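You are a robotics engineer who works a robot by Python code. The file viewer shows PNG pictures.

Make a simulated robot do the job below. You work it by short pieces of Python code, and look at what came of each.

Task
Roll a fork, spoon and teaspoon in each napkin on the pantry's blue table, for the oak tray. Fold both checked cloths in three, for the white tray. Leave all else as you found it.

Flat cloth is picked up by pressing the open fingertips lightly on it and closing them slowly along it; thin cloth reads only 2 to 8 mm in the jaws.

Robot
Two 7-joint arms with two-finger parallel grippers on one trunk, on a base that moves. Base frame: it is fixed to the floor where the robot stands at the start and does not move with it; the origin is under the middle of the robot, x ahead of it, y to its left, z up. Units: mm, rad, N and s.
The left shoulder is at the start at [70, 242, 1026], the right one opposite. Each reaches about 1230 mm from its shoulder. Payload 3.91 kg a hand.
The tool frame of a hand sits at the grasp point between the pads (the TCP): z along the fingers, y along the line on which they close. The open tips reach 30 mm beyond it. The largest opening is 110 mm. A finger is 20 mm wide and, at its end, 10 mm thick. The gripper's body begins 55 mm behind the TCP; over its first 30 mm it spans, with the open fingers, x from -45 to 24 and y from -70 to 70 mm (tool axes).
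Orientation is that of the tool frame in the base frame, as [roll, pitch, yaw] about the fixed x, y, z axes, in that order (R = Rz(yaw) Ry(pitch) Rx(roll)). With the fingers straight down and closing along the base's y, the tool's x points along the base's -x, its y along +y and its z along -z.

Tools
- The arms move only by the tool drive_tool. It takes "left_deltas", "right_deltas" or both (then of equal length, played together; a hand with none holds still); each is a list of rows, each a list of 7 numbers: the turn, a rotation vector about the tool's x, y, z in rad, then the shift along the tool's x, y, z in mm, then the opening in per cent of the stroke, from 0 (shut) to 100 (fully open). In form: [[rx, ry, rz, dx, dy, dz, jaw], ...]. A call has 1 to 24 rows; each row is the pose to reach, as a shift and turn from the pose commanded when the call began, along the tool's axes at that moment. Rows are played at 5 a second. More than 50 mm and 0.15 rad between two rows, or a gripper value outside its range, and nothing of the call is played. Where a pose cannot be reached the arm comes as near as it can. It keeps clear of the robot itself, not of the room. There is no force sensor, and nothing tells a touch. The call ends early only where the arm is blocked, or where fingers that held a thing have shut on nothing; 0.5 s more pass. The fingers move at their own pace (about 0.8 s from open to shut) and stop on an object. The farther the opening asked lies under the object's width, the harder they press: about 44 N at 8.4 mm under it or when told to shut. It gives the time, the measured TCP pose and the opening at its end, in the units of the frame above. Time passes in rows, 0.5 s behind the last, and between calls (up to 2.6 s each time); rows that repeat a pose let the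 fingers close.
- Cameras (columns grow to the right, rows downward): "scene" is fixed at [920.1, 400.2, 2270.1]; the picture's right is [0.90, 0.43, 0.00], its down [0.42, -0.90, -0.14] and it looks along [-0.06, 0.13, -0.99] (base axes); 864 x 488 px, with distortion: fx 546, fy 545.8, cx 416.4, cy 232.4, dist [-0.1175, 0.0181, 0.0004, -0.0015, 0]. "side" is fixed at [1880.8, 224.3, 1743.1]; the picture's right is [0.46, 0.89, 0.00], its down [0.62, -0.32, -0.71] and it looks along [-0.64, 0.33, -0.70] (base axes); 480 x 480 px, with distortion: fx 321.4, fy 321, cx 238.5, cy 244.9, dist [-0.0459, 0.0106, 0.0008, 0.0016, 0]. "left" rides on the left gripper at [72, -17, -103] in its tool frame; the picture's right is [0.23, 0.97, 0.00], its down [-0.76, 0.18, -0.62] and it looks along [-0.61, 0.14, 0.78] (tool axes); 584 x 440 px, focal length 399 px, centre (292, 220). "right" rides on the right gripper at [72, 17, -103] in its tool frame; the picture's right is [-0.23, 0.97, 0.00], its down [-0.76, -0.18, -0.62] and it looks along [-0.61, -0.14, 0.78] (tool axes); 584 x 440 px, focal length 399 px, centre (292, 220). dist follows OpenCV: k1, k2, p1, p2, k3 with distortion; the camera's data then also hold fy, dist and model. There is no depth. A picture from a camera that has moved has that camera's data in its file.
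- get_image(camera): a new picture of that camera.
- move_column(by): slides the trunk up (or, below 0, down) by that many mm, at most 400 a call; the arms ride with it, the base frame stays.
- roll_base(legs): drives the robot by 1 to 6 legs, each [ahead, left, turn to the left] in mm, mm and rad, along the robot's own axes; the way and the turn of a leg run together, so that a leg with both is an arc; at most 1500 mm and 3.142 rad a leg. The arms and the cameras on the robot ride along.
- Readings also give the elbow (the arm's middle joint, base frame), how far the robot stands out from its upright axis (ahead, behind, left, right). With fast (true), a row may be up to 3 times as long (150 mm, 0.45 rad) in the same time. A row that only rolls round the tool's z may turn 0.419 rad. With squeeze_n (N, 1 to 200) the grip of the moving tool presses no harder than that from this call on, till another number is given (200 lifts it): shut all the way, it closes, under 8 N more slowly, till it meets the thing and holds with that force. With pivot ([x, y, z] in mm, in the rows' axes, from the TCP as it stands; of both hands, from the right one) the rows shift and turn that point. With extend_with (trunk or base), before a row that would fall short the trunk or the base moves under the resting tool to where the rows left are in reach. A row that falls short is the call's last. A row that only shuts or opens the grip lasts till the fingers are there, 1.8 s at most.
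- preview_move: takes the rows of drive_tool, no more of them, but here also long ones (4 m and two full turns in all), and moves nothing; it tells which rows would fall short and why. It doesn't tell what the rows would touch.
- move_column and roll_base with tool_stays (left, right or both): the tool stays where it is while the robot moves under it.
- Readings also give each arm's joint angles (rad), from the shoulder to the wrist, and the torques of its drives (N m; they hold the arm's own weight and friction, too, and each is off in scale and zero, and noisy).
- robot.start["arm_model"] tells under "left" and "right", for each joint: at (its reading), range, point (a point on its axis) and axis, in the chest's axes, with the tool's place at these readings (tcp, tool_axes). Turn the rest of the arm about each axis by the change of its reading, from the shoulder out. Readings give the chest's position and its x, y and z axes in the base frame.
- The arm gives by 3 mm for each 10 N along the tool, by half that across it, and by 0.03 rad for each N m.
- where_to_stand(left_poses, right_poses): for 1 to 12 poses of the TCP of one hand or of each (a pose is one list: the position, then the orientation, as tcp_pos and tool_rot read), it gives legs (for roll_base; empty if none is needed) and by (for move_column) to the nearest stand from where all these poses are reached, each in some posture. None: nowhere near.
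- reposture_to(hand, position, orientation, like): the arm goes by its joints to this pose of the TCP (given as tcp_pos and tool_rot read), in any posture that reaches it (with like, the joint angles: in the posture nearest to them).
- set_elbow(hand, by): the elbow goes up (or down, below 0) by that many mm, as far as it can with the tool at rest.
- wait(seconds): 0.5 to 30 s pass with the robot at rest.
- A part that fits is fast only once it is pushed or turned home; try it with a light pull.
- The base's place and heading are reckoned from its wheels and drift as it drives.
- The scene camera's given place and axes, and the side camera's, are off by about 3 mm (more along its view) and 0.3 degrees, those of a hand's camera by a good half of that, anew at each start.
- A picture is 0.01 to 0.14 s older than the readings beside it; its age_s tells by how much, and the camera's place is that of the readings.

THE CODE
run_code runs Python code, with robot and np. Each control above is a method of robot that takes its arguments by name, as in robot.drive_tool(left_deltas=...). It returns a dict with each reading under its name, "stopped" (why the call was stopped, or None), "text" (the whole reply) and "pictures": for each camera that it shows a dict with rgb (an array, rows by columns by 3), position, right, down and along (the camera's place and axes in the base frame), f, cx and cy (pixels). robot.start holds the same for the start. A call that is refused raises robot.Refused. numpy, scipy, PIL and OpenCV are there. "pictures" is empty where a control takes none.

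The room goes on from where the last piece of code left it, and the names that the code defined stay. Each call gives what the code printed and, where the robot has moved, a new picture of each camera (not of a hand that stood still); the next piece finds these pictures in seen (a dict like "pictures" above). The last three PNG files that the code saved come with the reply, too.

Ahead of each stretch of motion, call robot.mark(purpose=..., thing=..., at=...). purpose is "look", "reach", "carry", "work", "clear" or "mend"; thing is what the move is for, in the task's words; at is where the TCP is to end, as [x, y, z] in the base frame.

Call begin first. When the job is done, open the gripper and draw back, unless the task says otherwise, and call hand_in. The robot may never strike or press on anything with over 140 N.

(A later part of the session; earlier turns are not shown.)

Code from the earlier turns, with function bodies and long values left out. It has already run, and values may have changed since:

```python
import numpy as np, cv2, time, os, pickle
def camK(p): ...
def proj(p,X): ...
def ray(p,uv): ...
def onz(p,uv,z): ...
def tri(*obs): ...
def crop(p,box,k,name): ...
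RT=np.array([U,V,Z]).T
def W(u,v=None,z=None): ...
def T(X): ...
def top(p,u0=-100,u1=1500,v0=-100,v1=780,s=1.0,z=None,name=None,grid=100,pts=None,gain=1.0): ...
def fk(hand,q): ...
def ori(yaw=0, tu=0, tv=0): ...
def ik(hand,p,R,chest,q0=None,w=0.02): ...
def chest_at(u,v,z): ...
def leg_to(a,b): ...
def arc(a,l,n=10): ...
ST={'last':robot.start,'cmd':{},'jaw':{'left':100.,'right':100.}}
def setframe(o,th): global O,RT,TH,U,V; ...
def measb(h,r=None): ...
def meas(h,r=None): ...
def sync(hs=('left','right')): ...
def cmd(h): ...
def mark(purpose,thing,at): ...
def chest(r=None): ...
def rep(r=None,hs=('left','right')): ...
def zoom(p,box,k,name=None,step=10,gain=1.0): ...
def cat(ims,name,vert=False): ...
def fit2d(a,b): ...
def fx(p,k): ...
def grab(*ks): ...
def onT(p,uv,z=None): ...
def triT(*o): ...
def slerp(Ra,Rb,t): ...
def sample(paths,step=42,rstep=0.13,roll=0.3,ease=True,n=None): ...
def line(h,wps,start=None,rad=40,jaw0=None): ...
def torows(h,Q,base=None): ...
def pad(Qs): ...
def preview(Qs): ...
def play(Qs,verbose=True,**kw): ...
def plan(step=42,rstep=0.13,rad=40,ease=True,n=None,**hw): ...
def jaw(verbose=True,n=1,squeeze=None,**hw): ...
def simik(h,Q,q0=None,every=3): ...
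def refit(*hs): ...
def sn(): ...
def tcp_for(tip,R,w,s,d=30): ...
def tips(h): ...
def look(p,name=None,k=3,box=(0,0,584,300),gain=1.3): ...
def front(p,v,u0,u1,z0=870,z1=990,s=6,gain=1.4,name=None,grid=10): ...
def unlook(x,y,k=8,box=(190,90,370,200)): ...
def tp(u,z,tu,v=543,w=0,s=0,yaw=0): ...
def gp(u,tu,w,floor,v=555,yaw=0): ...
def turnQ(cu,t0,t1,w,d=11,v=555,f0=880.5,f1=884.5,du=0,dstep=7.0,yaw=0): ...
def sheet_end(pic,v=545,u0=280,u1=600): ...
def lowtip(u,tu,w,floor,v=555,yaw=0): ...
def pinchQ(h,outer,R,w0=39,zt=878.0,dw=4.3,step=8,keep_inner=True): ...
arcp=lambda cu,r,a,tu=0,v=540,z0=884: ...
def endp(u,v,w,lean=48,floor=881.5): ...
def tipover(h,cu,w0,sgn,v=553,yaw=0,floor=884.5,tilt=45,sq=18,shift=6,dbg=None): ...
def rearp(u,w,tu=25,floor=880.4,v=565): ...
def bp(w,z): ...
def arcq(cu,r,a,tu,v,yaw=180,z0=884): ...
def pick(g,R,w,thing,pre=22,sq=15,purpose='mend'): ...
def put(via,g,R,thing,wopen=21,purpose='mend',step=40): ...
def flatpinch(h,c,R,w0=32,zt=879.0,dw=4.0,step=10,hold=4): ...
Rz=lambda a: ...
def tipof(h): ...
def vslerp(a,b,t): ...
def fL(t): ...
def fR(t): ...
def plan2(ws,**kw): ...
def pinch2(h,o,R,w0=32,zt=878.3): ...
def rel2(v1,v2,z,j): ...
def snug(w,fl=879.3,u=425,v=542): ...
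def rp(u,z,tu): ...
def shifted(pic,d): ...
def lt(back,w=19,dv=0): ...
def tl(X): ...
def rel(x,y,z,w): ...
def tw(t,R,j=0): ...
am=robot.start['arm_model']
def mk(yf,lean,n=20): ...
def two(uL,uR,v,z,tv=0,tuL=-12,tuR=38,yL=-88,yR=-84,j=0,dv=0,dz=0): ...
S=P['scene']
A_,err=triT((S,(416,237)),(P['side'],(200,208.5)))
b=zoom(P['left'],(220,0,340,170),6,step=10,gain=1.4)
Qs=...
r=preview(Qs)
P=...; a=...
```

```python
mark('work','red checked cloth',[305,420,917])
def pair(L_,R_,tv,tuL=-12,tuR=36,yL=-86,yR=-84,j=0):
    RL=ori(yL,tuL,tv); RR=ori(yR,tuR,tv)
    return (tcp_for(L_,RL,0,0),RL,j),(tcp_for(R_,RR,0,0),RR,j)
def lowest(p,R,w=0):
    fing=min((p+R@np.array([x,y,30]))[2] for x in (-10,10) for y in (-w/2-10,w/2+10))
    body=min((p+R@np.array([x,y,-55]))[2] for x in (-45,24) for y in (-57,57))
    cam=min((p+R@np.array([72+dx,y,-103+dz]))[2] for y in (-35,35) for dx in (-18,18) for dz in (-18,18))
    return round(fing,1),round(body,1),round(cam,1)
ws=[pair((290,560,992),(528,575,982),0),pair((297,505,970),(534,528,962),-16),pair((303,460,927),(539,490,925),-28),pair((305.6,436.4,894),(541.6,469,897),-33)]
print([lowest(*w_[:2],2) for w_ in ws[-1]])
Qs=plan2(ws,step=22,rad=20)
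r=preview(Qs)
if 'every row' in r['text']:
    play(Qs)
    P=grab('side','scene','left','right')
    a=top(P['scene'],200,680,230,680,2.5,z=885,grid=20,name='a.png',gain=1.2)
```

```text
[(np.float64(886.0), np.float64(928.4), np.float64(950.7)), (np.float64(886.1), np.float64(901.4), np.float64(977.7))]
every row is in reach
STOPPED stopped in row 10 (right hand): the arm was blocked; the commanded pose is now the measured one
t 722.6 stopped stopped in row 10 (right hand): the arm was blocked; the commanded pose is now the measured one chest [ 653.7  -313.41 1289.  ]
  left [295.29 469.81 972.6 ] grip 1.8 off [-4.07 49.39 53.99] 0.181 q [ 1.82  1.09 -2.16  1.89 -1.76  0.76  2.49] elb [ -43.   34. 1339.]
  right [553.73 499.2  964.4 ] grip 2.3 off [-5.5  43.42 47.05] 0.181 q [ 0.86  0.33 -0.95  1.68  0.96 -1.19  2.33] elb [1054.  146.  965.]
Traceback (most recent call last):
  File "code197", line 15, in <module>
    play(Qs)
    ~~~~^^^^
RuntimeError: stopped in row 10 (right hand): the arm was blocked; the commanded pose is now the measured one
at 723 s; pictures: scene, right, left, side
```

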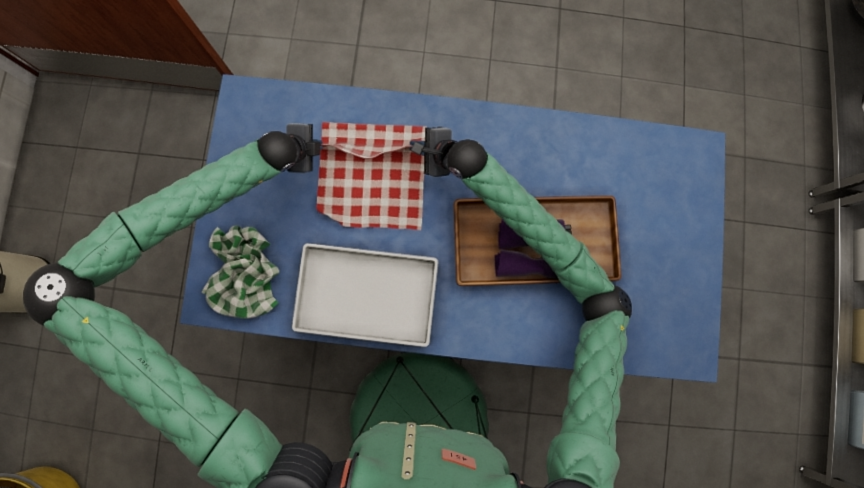

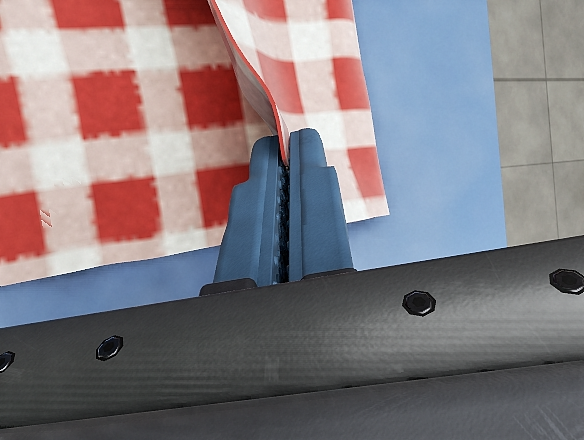

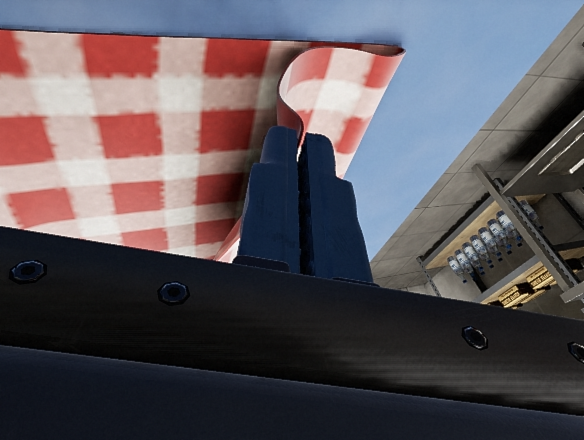

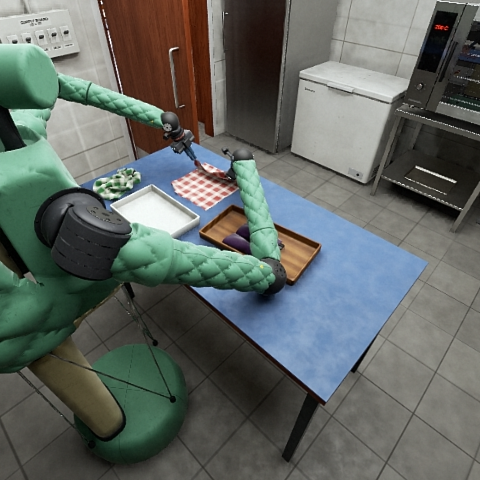

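```python
Pn=grab('side','scene','left','right')
print(ST['last']['text'])
a=cat([top(P['scene'],640,1200,100,480,1.5,z=905,grid=20,gain=1.2),top(Pn['scene'],640,1200,100,480,1.5,z=905,grid=20,gain=1.2)],'a.png')
b=zoom(Pn['side'],(150,120,350,320),5,name='b.png',step=20,gain=1.2)
```

```text
time_s: 722.6
left_tcp_pos: [504.1, 653.4, 972.6]
left_tool_rot: [2.752, 0.22, -2.799]
left_grip_width: 1.8
left_joint angles: [1.82, 1.087, -2.157, 1.887, -1.756, 0.764, 2.489]
left_joint torques: [33.86, -8.25, 17.0, 0.11, 0.04, -0.25, -0.38]
left_elbow: [340.0, 127.0, 1339.0]
right_tcp_pos: [735.9, 771.4, 964.4]
right_tool_rot: [2.609, -0.524, -2.407]
right_grip_width: 2.3
right_joint angles: [0.859, 0.325, -0.946, 1.682, 0.956, -1.185, 2.332]
right_joint torques: [42.37, -1.79, 16.2, 13.58, -0.02, 0.42, -0.28]
right_elbow: [1328.0, 616.0, 965.0]
left joints allow a turn about the tool's z of: [5.411, -0.524]
right joints allow a turn about the tool's z of: [1.047, -6.283]
trunk travel left (down, up): [-734.0, 206.0]
robot x, y, heading: [1121.7, 36.4, 1.91]
stands out: [860.0, 270.0, 810.0, 480.0]
chest position: [1114.0, 45.2, 1289.0]
chest axes: [[-0.3307, 0.9437, -0.0093], [-0.9437, -0.3307, -0.0031], [-0.006, 0.0077, 1.0]]
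stopped in row 10 (right hand): the arm was blocked; the commanded pose is now the measured one
at 723 s; pictures: a.png, b.png
```

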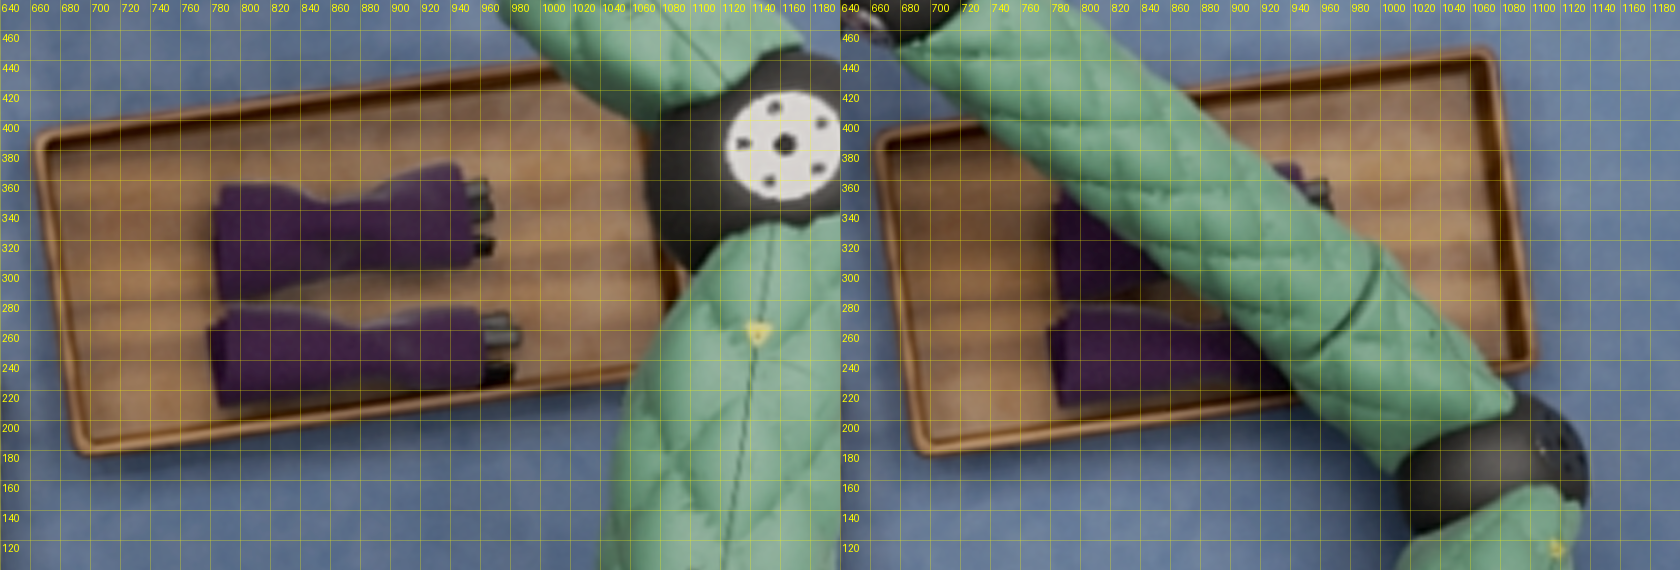

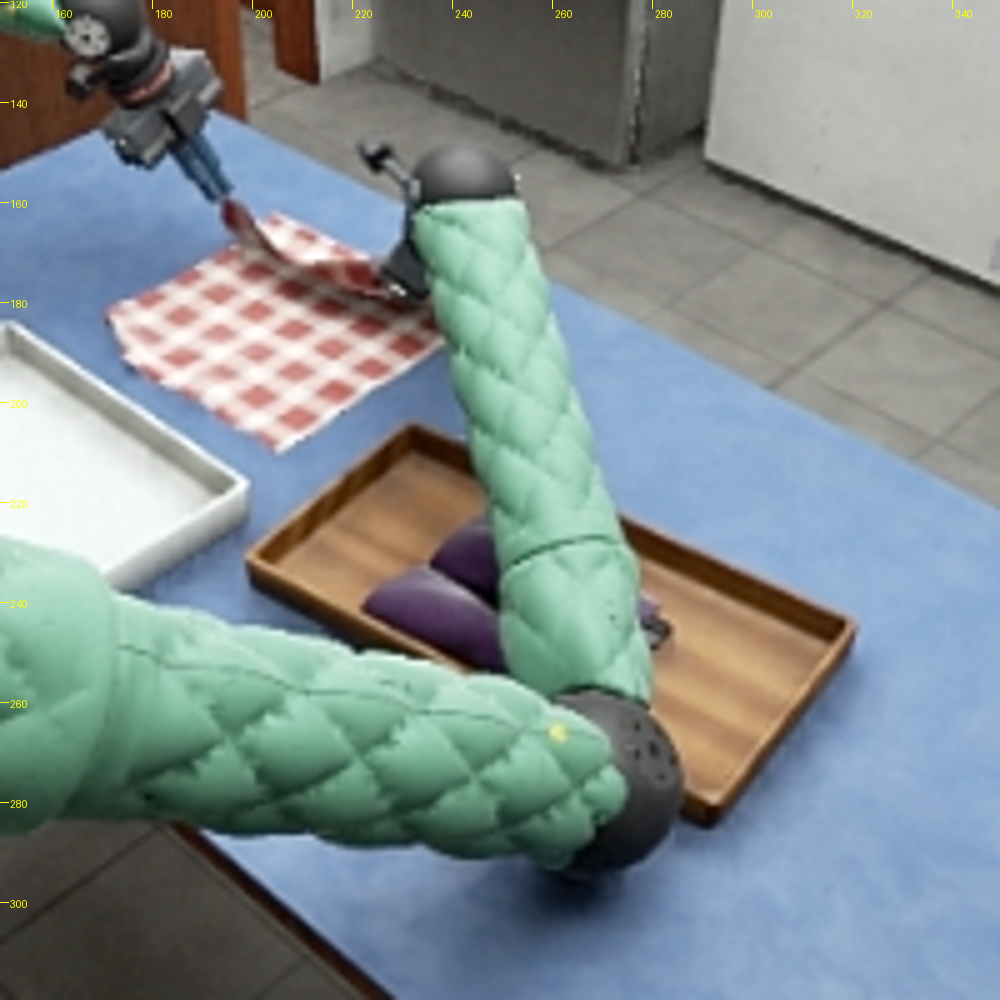

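```python
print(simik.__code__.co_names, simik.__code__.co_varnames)
from scipy.spatial.transform import Rotation as Rot
from scipy.optimize import least_squares
def chest():
    r=ST['last']; return np.array(r['chest position'],float), np.array(r['chest axes'],float).T
print([k_ for k_ in ST['last'].keys()])
print({k_:np.round(v_,1).tolist() for k_,v_ in am['right'].items() if k_!='slides'})
```

```text
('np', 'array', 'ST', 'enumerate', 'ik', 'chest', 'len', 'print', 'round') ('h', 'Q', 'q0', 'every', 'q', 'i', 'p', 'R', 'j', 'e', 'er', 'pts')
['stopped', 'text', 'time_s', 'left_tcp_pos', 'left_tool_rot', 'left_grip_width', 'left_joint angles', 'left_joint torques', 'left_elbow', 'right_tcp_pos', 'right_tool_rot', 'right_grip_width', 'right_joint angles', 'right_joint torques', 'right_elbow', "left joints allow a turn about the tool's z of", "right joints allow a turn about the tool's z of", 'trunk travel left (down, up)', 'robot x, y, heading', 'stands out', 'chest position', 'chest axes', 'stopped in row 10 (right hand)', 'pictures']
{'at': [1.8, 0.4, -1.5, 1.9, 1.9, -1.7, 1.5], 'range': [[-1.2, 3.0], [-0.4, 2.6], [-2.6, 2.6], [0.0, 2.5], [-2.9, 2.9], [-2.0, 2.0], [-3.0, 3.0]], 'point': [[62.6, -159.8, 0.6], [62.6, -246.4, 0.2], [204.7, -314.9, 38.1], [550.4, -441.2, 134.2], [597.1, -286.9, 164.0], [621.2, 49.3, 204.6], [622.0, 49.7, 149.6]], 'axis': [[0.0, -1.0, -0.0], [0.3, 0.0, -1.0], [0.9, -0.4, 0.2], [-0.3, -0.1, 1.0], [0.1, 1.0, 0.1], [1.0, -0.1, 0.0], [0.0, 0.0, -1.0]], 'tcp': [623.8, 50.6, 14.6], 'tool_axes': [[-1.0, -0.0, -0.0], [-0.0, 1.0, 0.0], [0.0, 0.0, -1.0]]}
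at 723 s; pictures: none, as the robot has not moved
```

```python
def FK(h,q):
    m=am[h]; c=np.array(ST['last']['chest position'],float); C=np.array(ST['last']['chest axes'],float).T
    R=np.eye(3); t=np.zeros(3); pts=[]
    for i in range(7):
        a=np.array(m['axis'][i],float); a/=np.linalg.norm(a); p=np.array(m['point'][i],float)
        pts.append(R@p+t)
        Ri=Rot.from_rotvec(a*(q[i]-m['at'][i])).as_matrix()
        t=R@(p-Ri@p)+t; R=R@Ri
    tcp=R@np.array(m['tcp'],float)+t; Rt_=R@np.array(m['tool_axes'],float).T
    return T(c+C@tcp), RT.T@C@Rt_, [T(c+C@p) for p in pts]
q0=np.array(ST['last']['right_joint angles']); p_,R_,pts=FK('right',q0)
pm,Rm=meas('right'); print(p_,pm,np.abs(R_-Rm).max(),np.round(pts))
def swivel(h,p,R,q0,zs):
    q=np.array(q0,float); out=[]
    for z in zs:
        def f(x):
            pp,RR,pt=FK(h,x)
            return np.r_[pp-p,200*Rot.from_matrix(R.T@RR).as_rotvec(),0.3*(pt[3][2]-z),0.5*(x-q)]
        q=least_squares(f,q).x; out.append(q.copy())
        print(z,q.round(2),FK(h,q)[2][3].round(0))
    return out
o=swivel('right',pm,Rm,q0,range(980,1460,60))
```

```text
[556.89 494.63 971.03] [553.73 499.2  964.4 ] 0.006155116896391477 [[ 815. -254. 1290.]
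 [ 901. -256. 1289.]
 [ 955. -141. 1189.]
 [1054.  150.  964.]
 [ 937.  260.  996.]
 [ 669.  434. 1112.]
 [ 637.  452. 1071.]]
980 [ 0.9   0.34 -1.01  1.66  0.99 -1.14  2.35] [1061.  160.  980.]
1040 [ 1.04  0.41 -1.2   1.66  1.07 -1.01  2.44] [1092.  186. 1040.]
1100 [ 1.17  0.44 -1.39  1.66  1.15 -0.88  2.52] [1109.  208. 1100.]
1160 [ 1.31  0.45 -1.57  1.66  1.21 -0.76  2.59] [1115.  225. 1160.]
1220 [ 1.45  0.44 -1.75  1.66  1.27 -0.63  2.66] [1110.  240. 1220.]
1280 [ 1.58  0.41 -1.93  1.66  1.33 -0.5   2.72] [1095.  250. 1280.]
1340 [ 1.71  0.35 -2.11  1.66  1.39 -0.37  2.79] [1069.  257. 1340.]
1400 [ 1.83  0.27 -2.29  1.66  1.43 -0.21  2.88] [1028.  259. 1400.]
at 723 s; pictures: none, as the robot has not moved
```

```python
mark('mend','red checked cloth',pm)
r=robot.set_elbow(hand='right',by=260); ST['last']=r
print(r['stopped']); refit('left','right'); rep()
print(ST['jaw'])
ws=[pair((303,462,925),(539,492,922),-10,tuR=26),pair((305.6,438,892),(541.6,470,893),-6,tuR=24)]
for w_ in ws:
    print('--'); o=swivel('right',w_[1][0],w_[1][1],ST['last']['right_joint angles'],(1200,1300,1400))
```

```text
None
Traceback (most recent call last):
  File "code201", line 3, in <module>
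    print(r['stopped']); refit('left','right'); rep()
                                                ~~~^^
TypeError: chest() takes 0 positional arguments but 1 was given
at 725 s; pictures: scene, side
```

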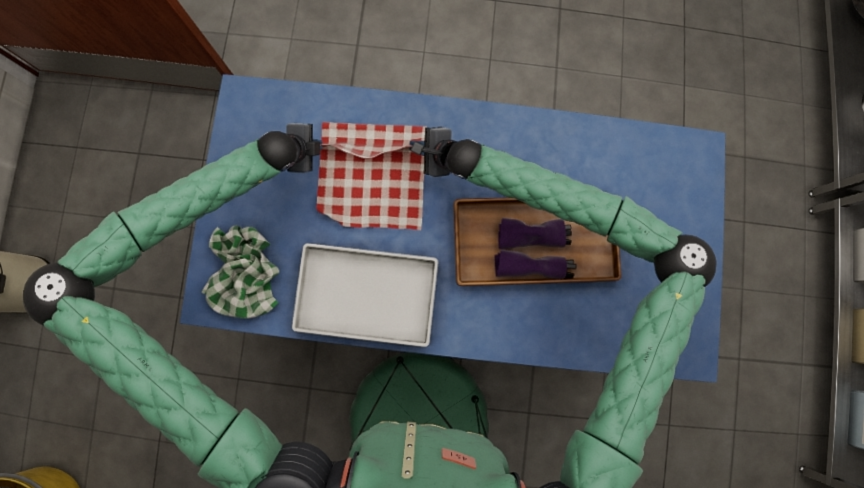

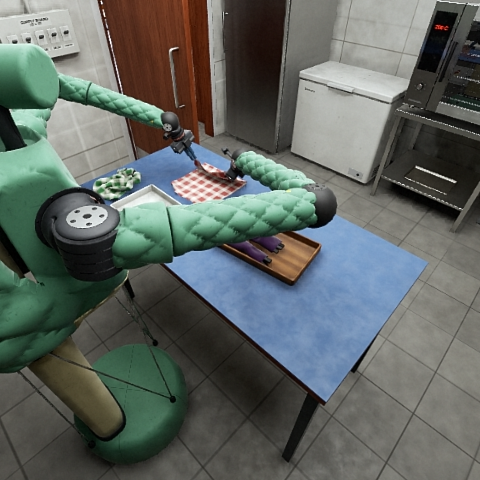

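```python
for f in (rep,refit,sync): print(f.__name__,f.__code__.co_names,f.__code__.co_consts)
def chest(r=None):
    r=r or ST['last']; return np.array(r['chest position'],float), np.array(r['chest axes'],float).T
try: rep()
except Exception as ex: print(ex)
print(ST['jaw'])
ws=[pair((303,462,925),(539,492,922),-10,tuR=26),pair((305.6,438,892),(541.6,470,893),-6,tuR=24)]
for w_ in ws:
    print('--'); o=swivel('right',w_[1][0],w_[1][1],ST['last']['right_joint angles'],(1200,1300,1400))
```

```text
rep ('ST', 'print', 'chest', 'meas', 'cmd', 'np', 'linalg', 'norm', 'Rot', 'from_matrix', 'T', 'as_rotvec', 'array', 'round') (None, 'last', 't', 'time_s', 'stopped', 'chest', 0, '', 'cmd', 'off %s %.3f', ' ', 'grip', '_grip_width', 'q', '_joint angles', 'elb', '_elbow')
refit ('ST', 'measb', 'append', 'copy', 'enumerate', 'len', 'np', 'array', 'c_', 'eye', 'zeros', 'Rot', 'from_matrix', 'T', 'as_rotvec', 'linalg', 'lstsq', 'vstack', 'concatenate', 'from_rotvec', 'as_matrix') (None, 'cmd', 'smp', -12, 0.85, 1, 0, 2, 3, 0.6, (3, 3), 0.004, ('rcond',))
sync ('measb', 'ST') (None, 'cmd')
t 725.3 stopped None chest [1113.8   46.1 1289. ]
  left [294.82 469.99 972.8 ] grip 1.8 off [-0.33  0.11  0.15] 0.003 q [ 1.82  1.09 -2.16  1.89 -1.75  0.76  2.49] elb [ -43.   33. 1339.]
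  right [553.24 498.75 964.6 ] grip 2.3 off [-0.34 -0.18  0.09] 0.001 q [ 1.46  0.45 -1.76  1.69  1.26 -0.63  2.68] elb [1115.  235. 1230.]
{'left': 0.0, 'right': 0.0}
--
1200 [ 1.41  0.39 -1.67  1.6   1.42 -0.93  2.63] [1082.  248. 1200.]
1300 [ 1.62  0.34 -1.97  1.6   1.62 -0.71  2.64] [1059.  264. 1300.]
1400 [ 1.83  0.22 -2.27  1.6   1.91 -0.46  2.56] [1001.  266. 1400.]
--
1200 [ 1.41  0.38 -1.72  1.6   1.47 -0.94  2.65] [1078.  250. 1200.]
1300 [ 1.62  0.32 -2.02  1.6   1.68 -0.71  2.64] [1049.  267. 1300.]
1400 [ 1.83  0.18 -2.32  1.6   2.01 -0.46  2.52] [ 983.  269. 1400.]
at 725 s; pictures: none, as the robot has not moved
```

```python
def chest(r=None):
    r=r or ST['last']; return T(np.array(r['chest position'],float)), RT.T@np.array(r['chest axes'],float).T
def elb(h): return T(np.array(ST['last'][h+'_elbow'],float))
mark('work','red checked cloth',[305,435,922])
Qs=plan2([pair((303,462,928),(539,492,925),-11,tuR=26)],step=12,rstep=0.08)
play(Qs)
assert elb('right')[2]>1150
wL=pair((305.6,437,894),(541.6,470,893),-22)[0]; wR=pair((305.6,438,892),(541.6,469,892),-8,tuR=25)[1]
play(plan2([(wL,wR)],step=12,rstep=0.08))
P=grab('side','scene','left','right')
a=top(P['scene'],200,680,230,680,2.5,z=885,grid=20,name='a.png',gain=1.2)
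b=cat([look(P['left'],k=2,box=(100,0,500,300),gain=1.1),look(P['right'],k=2,box=(100,0,500,300),gain=1.0)],'b.png')
```

```text
t 727.5 stopped None chest [ 653.72 -311.92 1288.8 ]
  left [296.66 456.06 957.  ] grip 1.8 off [-0.1  -0.34  0.19] 0.005 q [ 1.8   1.06 -2.15  1.84 -1.54  0.89  2.38] elb [ -33.   49. 1338.]
  right [552.12 486.03 952.1 ] grip 2.3 off [-0.03 -0.82  0.63] 0.003 q [ 1.51  0.39 -1.79  1.63  1.47 -0.84  2.67] elb [1084.  248. 1250.]
t 729.0 stopped None chest [ 653.83 -312.49 1291.6 ]
  left [299.09 424.84 921.9 ] grip 1.8 off [-0.28 -1.17  0.69] 0.002 q [ 1.71  1.14 -2.12  1.96 -1.91  0.75  2.58] elb [ -56.   17. 1308.]
  right [554.27 464.09 919.7 ] grip 2.3 off [-0.   -1.12  0.78] 0.006 q [ 1.47  0.39 -1.81  1.64  1.46 -0.84  2.68] elb [1084.  246. 1233.]
at 729 s; pictures: scene, right, left, side, a.png, b.png
```

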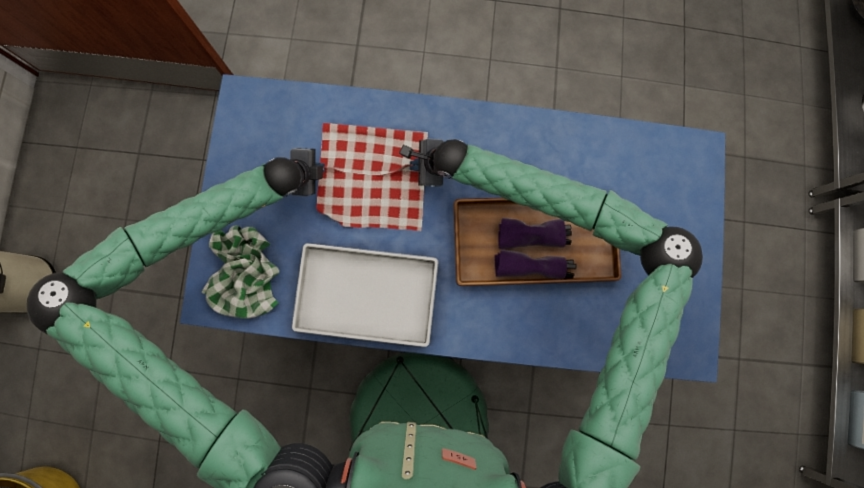

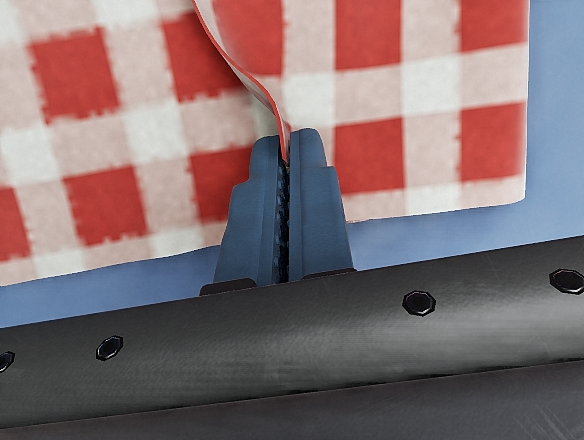

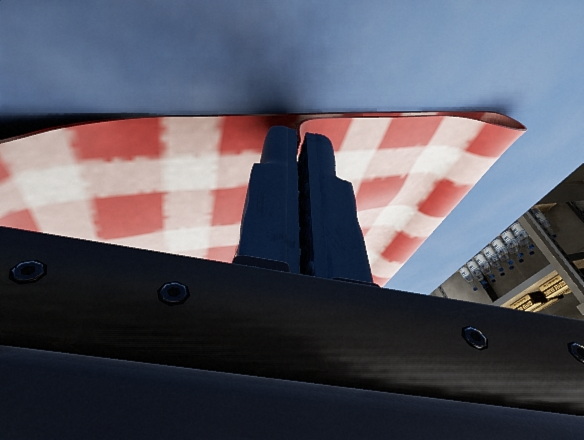

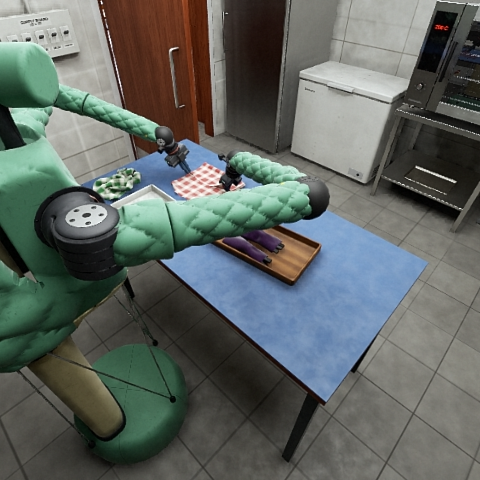

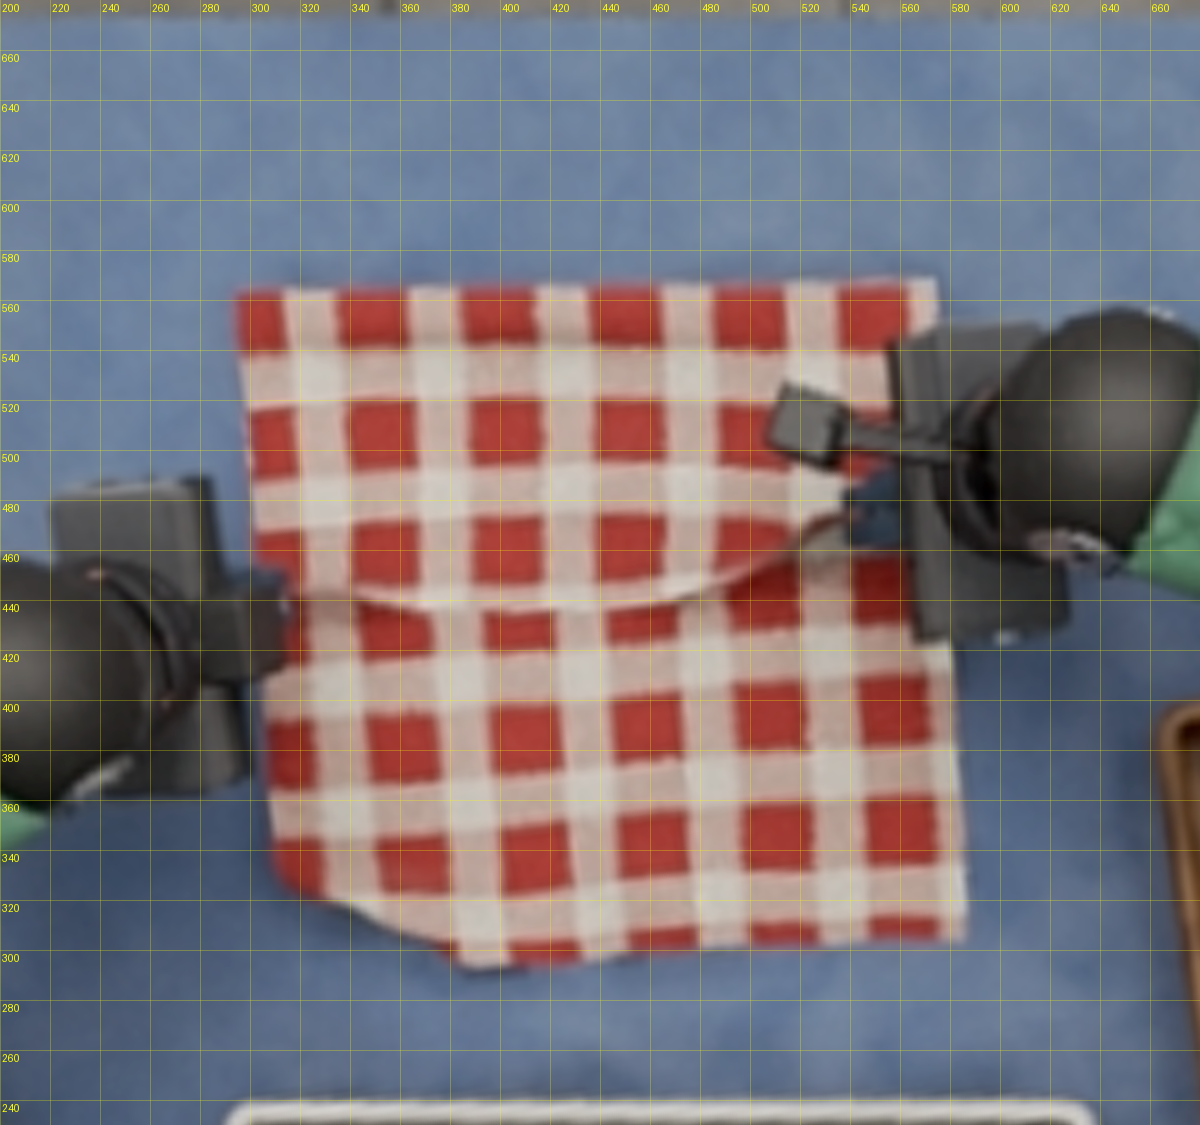

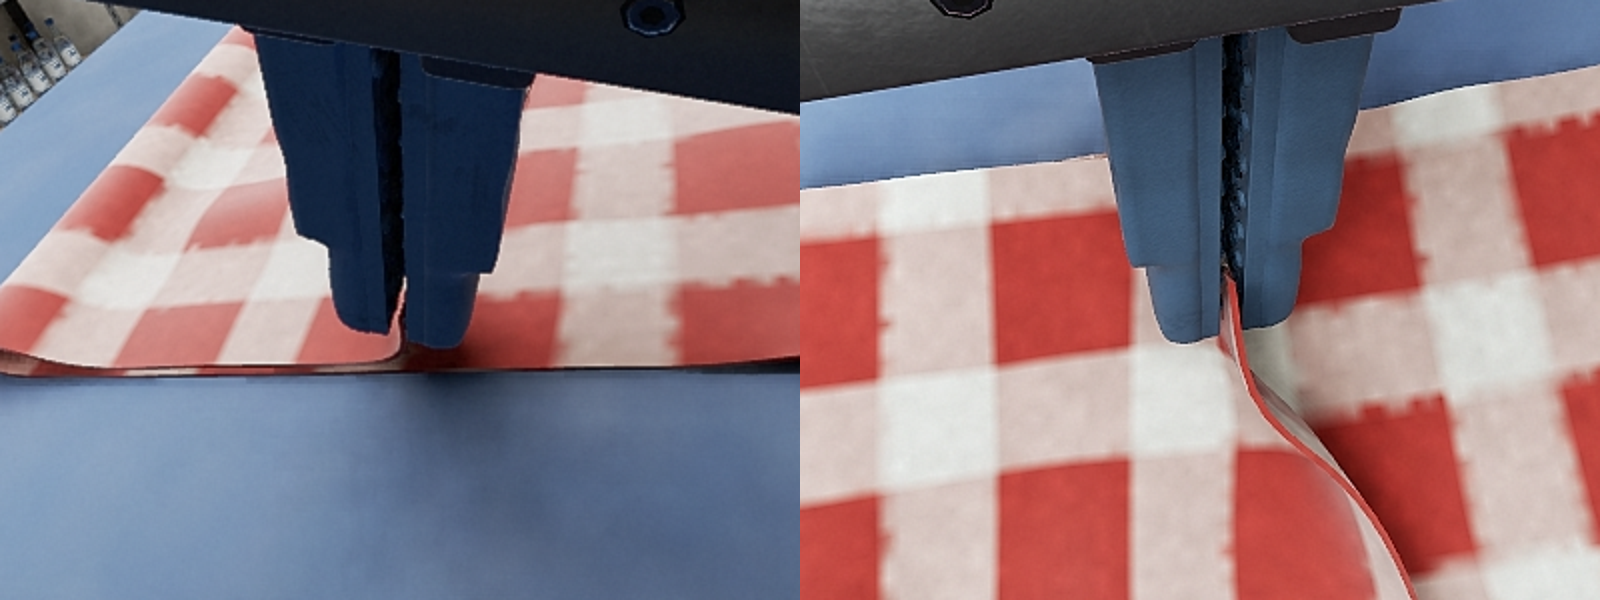

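```python
wR1=pair((0,0,0),(543,478,905),-6,tuR=25)[1]; wR2=pair((0,0,0),(543,485,892),-8,tuR=25)[1]
play(plan(step=8,rad=6,right=[wR1,wR2]),False)
mark('clear','red checked cloth',[300,400,990])
pl,Rl=cmd('left'); pr,Rr=cmd('right')
Q={'left':[(pl+[0,0,1.5],Rl,15)]*2+[(pl+[0,-10,2],Rl,15),(pl+[0,-22,4],Rl,15),(pl+[-2,-34,16],Rl,16),(pl+[-4,-44,40],Rl,18)],
   'right':[(pr+[0,0,1.5],Rr,15)]*2+[(pr+[0,-14,1.5],Rr,15),(pr+[0,-30,2],Rr,15),(pr+[0,-46,12],Rr,16),(pr+[0,-60,38],Rr,18)]}
play(Q)
P=grab('side','scene','left','right')
a=top(P['scene'],200,680,230,680,2.5,z=885,grid=20,name='a.png',gain=1.2)
b=cat([look(P['left'],k=2,box=(0,0,500,300),gain=1.1),look(P['right'],k=2,box=(100,0,584,300),gain=1.0)],'b.png')
```

```text
t 732.6 stopped None chest [ 653.7  -313.41 1289.1 ]
  left [294.53 380.64 961.7 ] grip 17.9 off [-0.84 -1.37  0.49] 0.003 q [ 1.77  1.23 -2.11  2.08 -1.91  0.83  2.59] elb [ -78.  -29. 1312.]
  right [555.33 419.5  957.9 ] grip 18.5 off [-0.35 -1.72  0.98] 0.003 q [ 1.53  0.43 -1.81  1.78  1.43 -0.87  2.81] elb [1103.  242. 1260.]
at 733 s; pictures: scene, right, left, side, a.png, b.png
```

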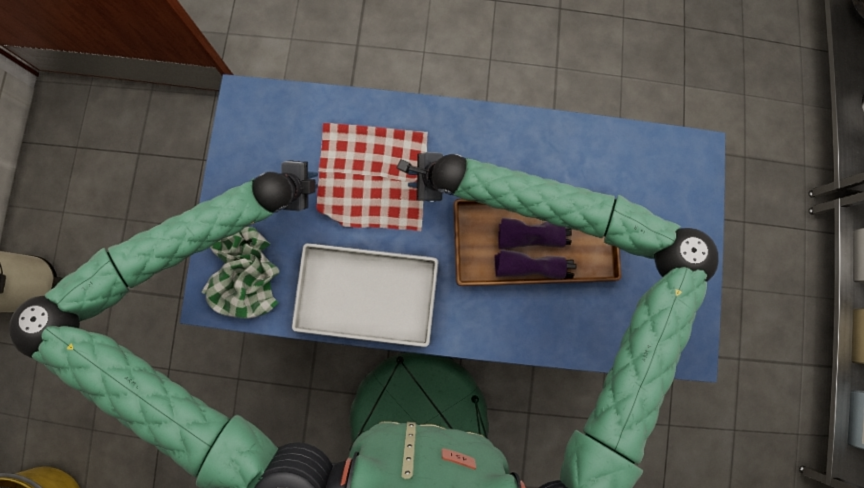

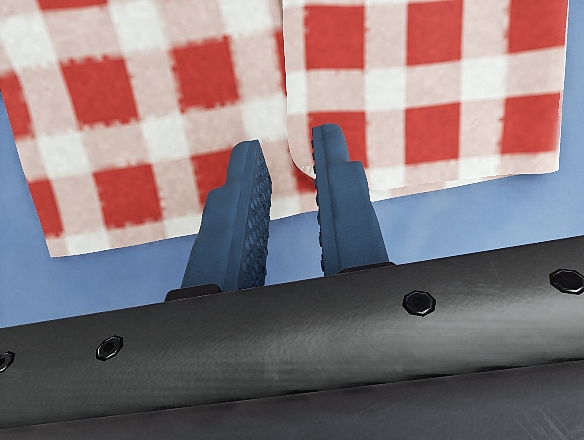

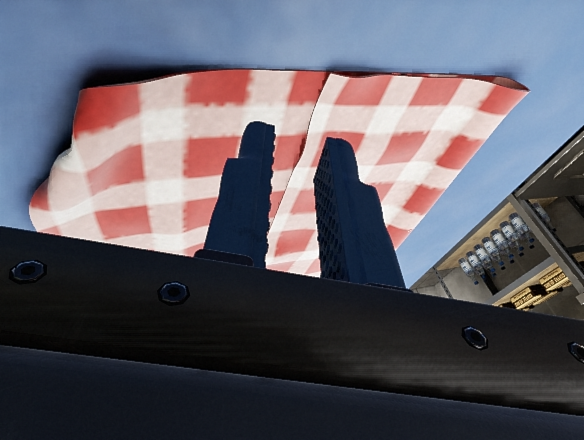

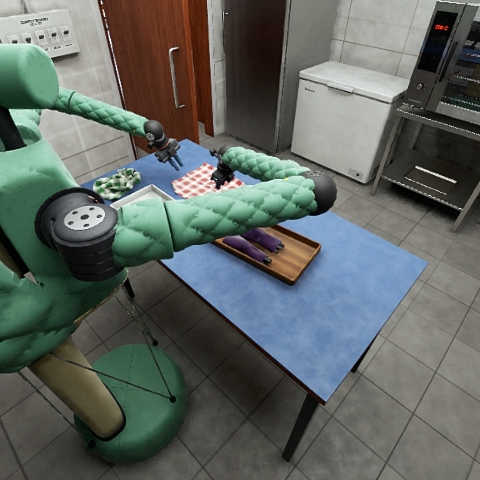

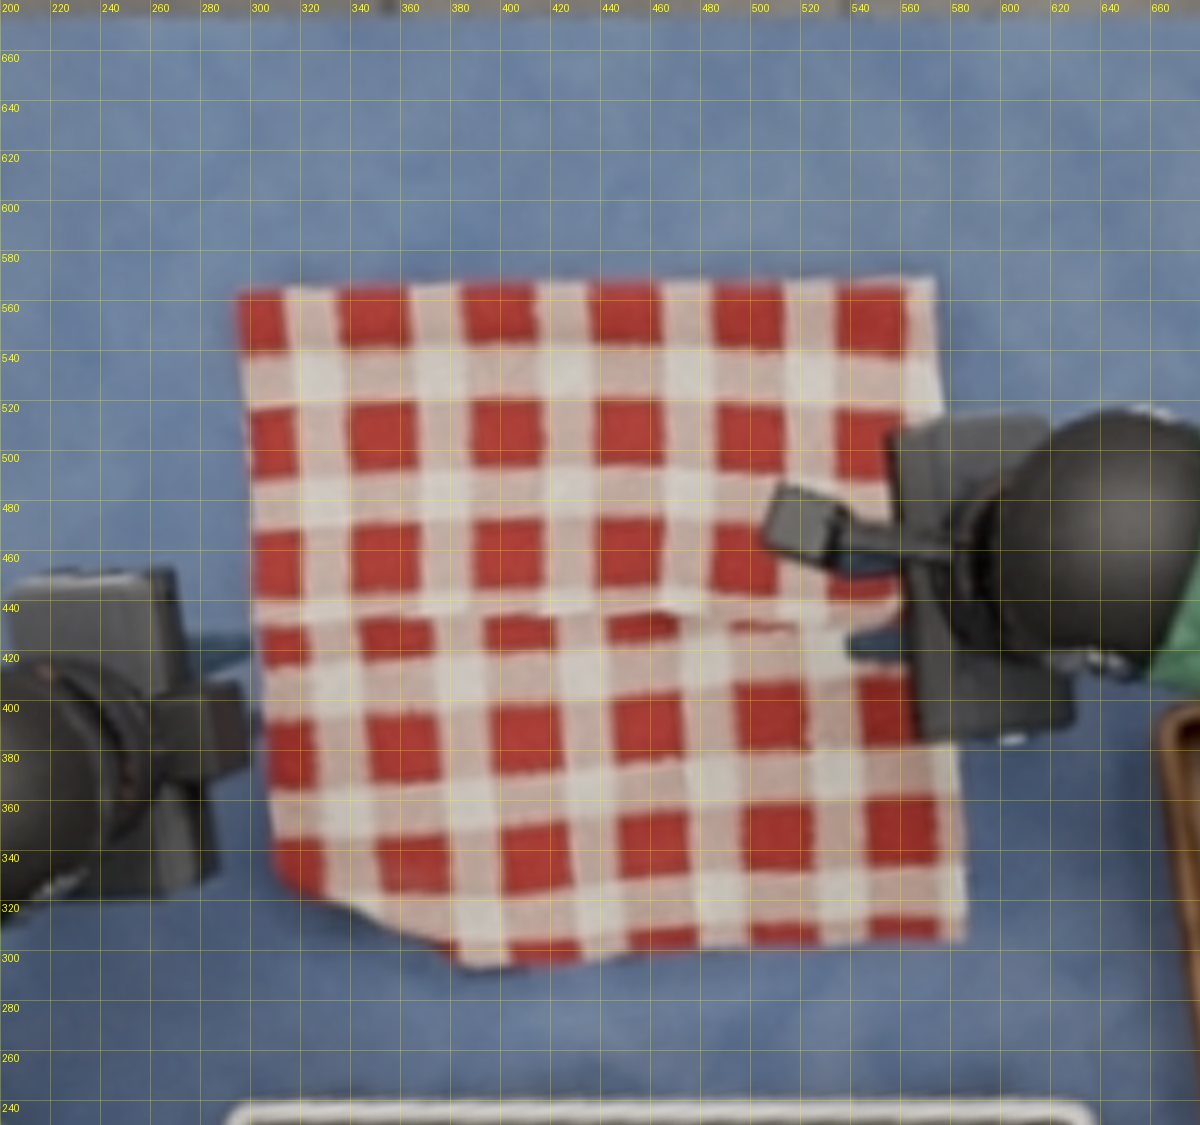

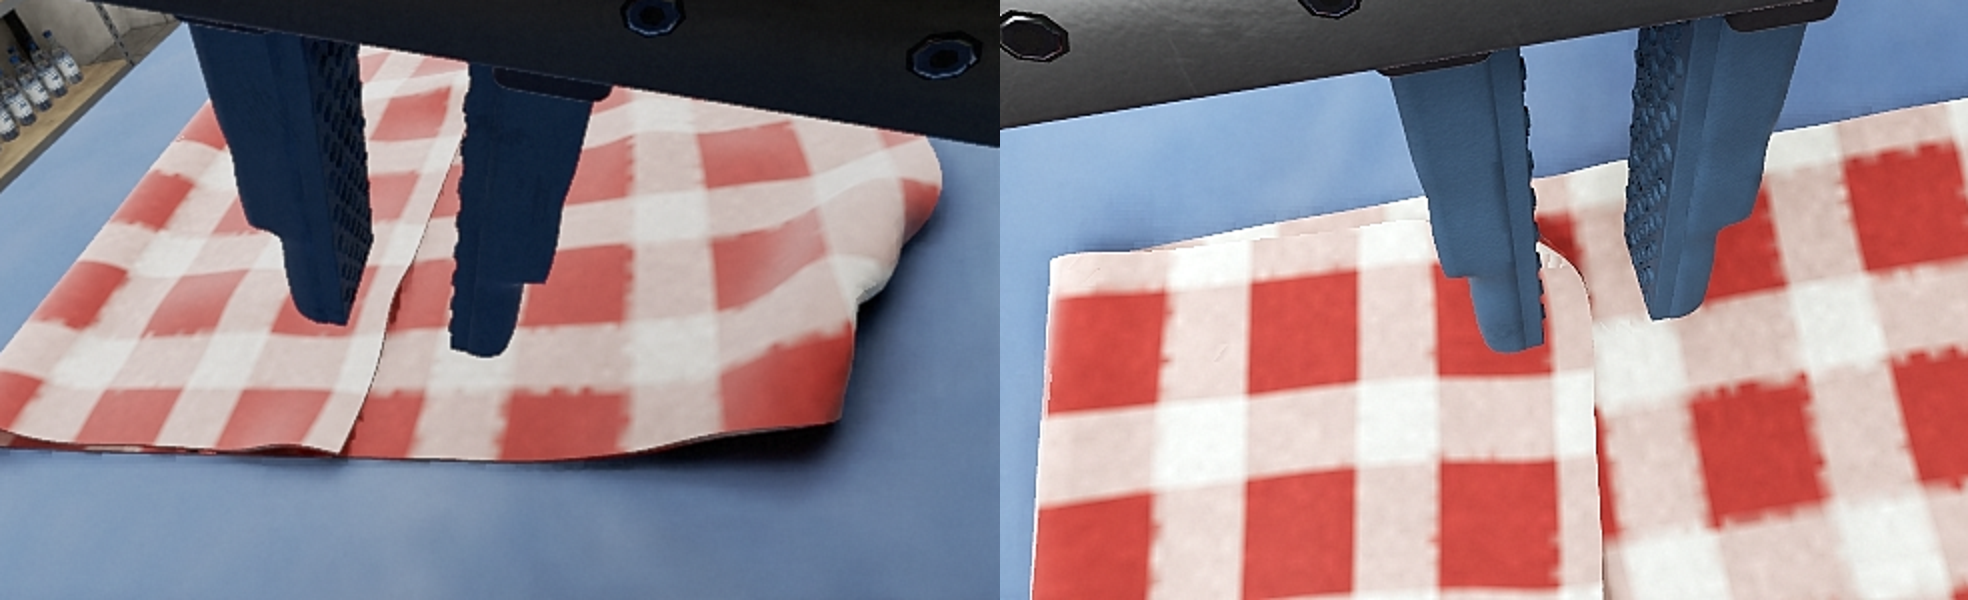

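```python
mark('reach','red checked cloth',[400,305,935])
RLp=ori(-87,-2,-2); RRp=ori(93,2,-2)
hl=tcp_for((400,303,908),RLp,0,0); hr=tcp_for((566,313,908),RRp,0,0)
Qs=plan(step=30,rad=25,n=12,left=[((335,335,975),ori(-87,-8,-10),28),(hl,RLp,32)],right=[((570,385,985),ori(-25,16,-4),24),((572,335,975),ori(35,8,-2),30),(hr,RRp,32)])
play({h:q[:6] for h,q in Qs.items()},False); print(elb('left'),elb('right'))
assert elb('right')[2]>1150 and elb('left')[2]>1150
play({h:q[6:] for h,q in Qs.items()})
P=grab('scene','left','right')
a=cat([top(P['left'],290,450,250,380,5,z=881,grid=10,gain=1.1),top(P['right'],470,630,250,380,5,z=881,grid=10)],'a.png')
```

```text
Traceback (most recent call last):
  File "code205", line 5, in <module>
    play({h:q[:6] for h,q in Qs.items()},False); print(elb('left'),elb('right'))
    ~~~~^^^^^^^^^^^^^^^^^^^^^^^^^^^^^^^^^^^^^^^
Refused: row 2 steps farther than a row can; nothing moved
at 733 s; pictures: scene, side
```

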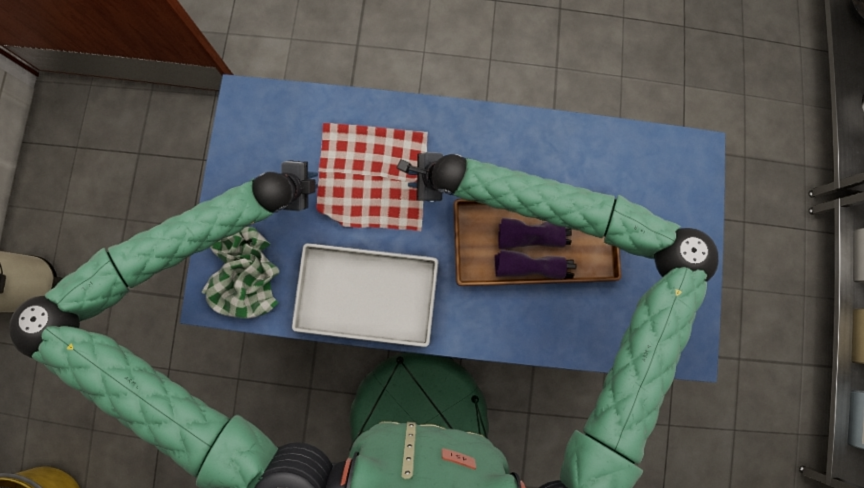

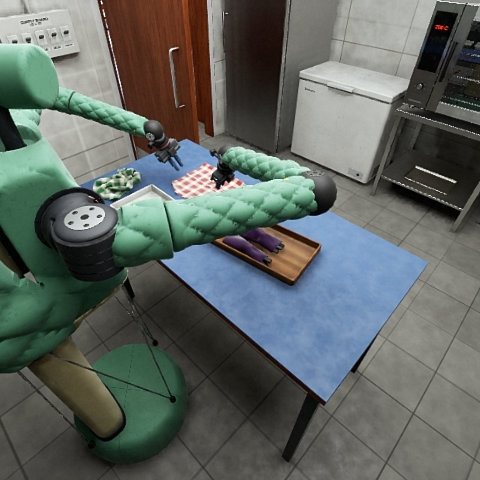

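```python
Qs=plan(step=30,rad=25,left=[((335,335,975),ori(-87,-8,-10),28),(hl,RLp,32)],right=[((570,385,985),ori(-25,16,-4),24),((572,335,975),ori(35,8,-2),30),(hr,RRp,32)])
n_=len(Qs['left']); print(n_)
play({h:q[:n_//2] for h,q in Qs.items()},False); print(elb('left'),elb('right'))
assert elb('right')[2]>1150 and elb('left')[2]>1150
play({h:q[n_//2:] for h,q in Qs.items()})
P=grab('scene','left','right')
a=cat([top(P['left'],290,450,250,380,5,z=881,grid=10,gain=1.1),top(P['right'],470,630,250,380,5,z=881,grid=10)],'a.png')
```

```text
25
[ -62.55    1.02 1330.  ] [1084.87  249.05 1318.  ]
t 738.9 stopped None chest [ 654.06 -313.01 1288.4 ]
  left [398.74 300.7  937.9 ] grip 33.0 off [-0.22 -1.25 -0.06] 0.008 q [ 1.77  1.   -2.15  2.17 -1.75  1.12  2.82] elb [ -15.   75. 1334.]
  right [567.08 311.24 938.4 ] grip 30.4 off [ 0.03 -0.72  0.44] 0.004 q [ 1.68  0.29 -1.99  1.91  1.49 -1.14 -0.02] elb [1037.  263. 1330.]
at 739 s; pictures: scene, right, left, side, a.png
```

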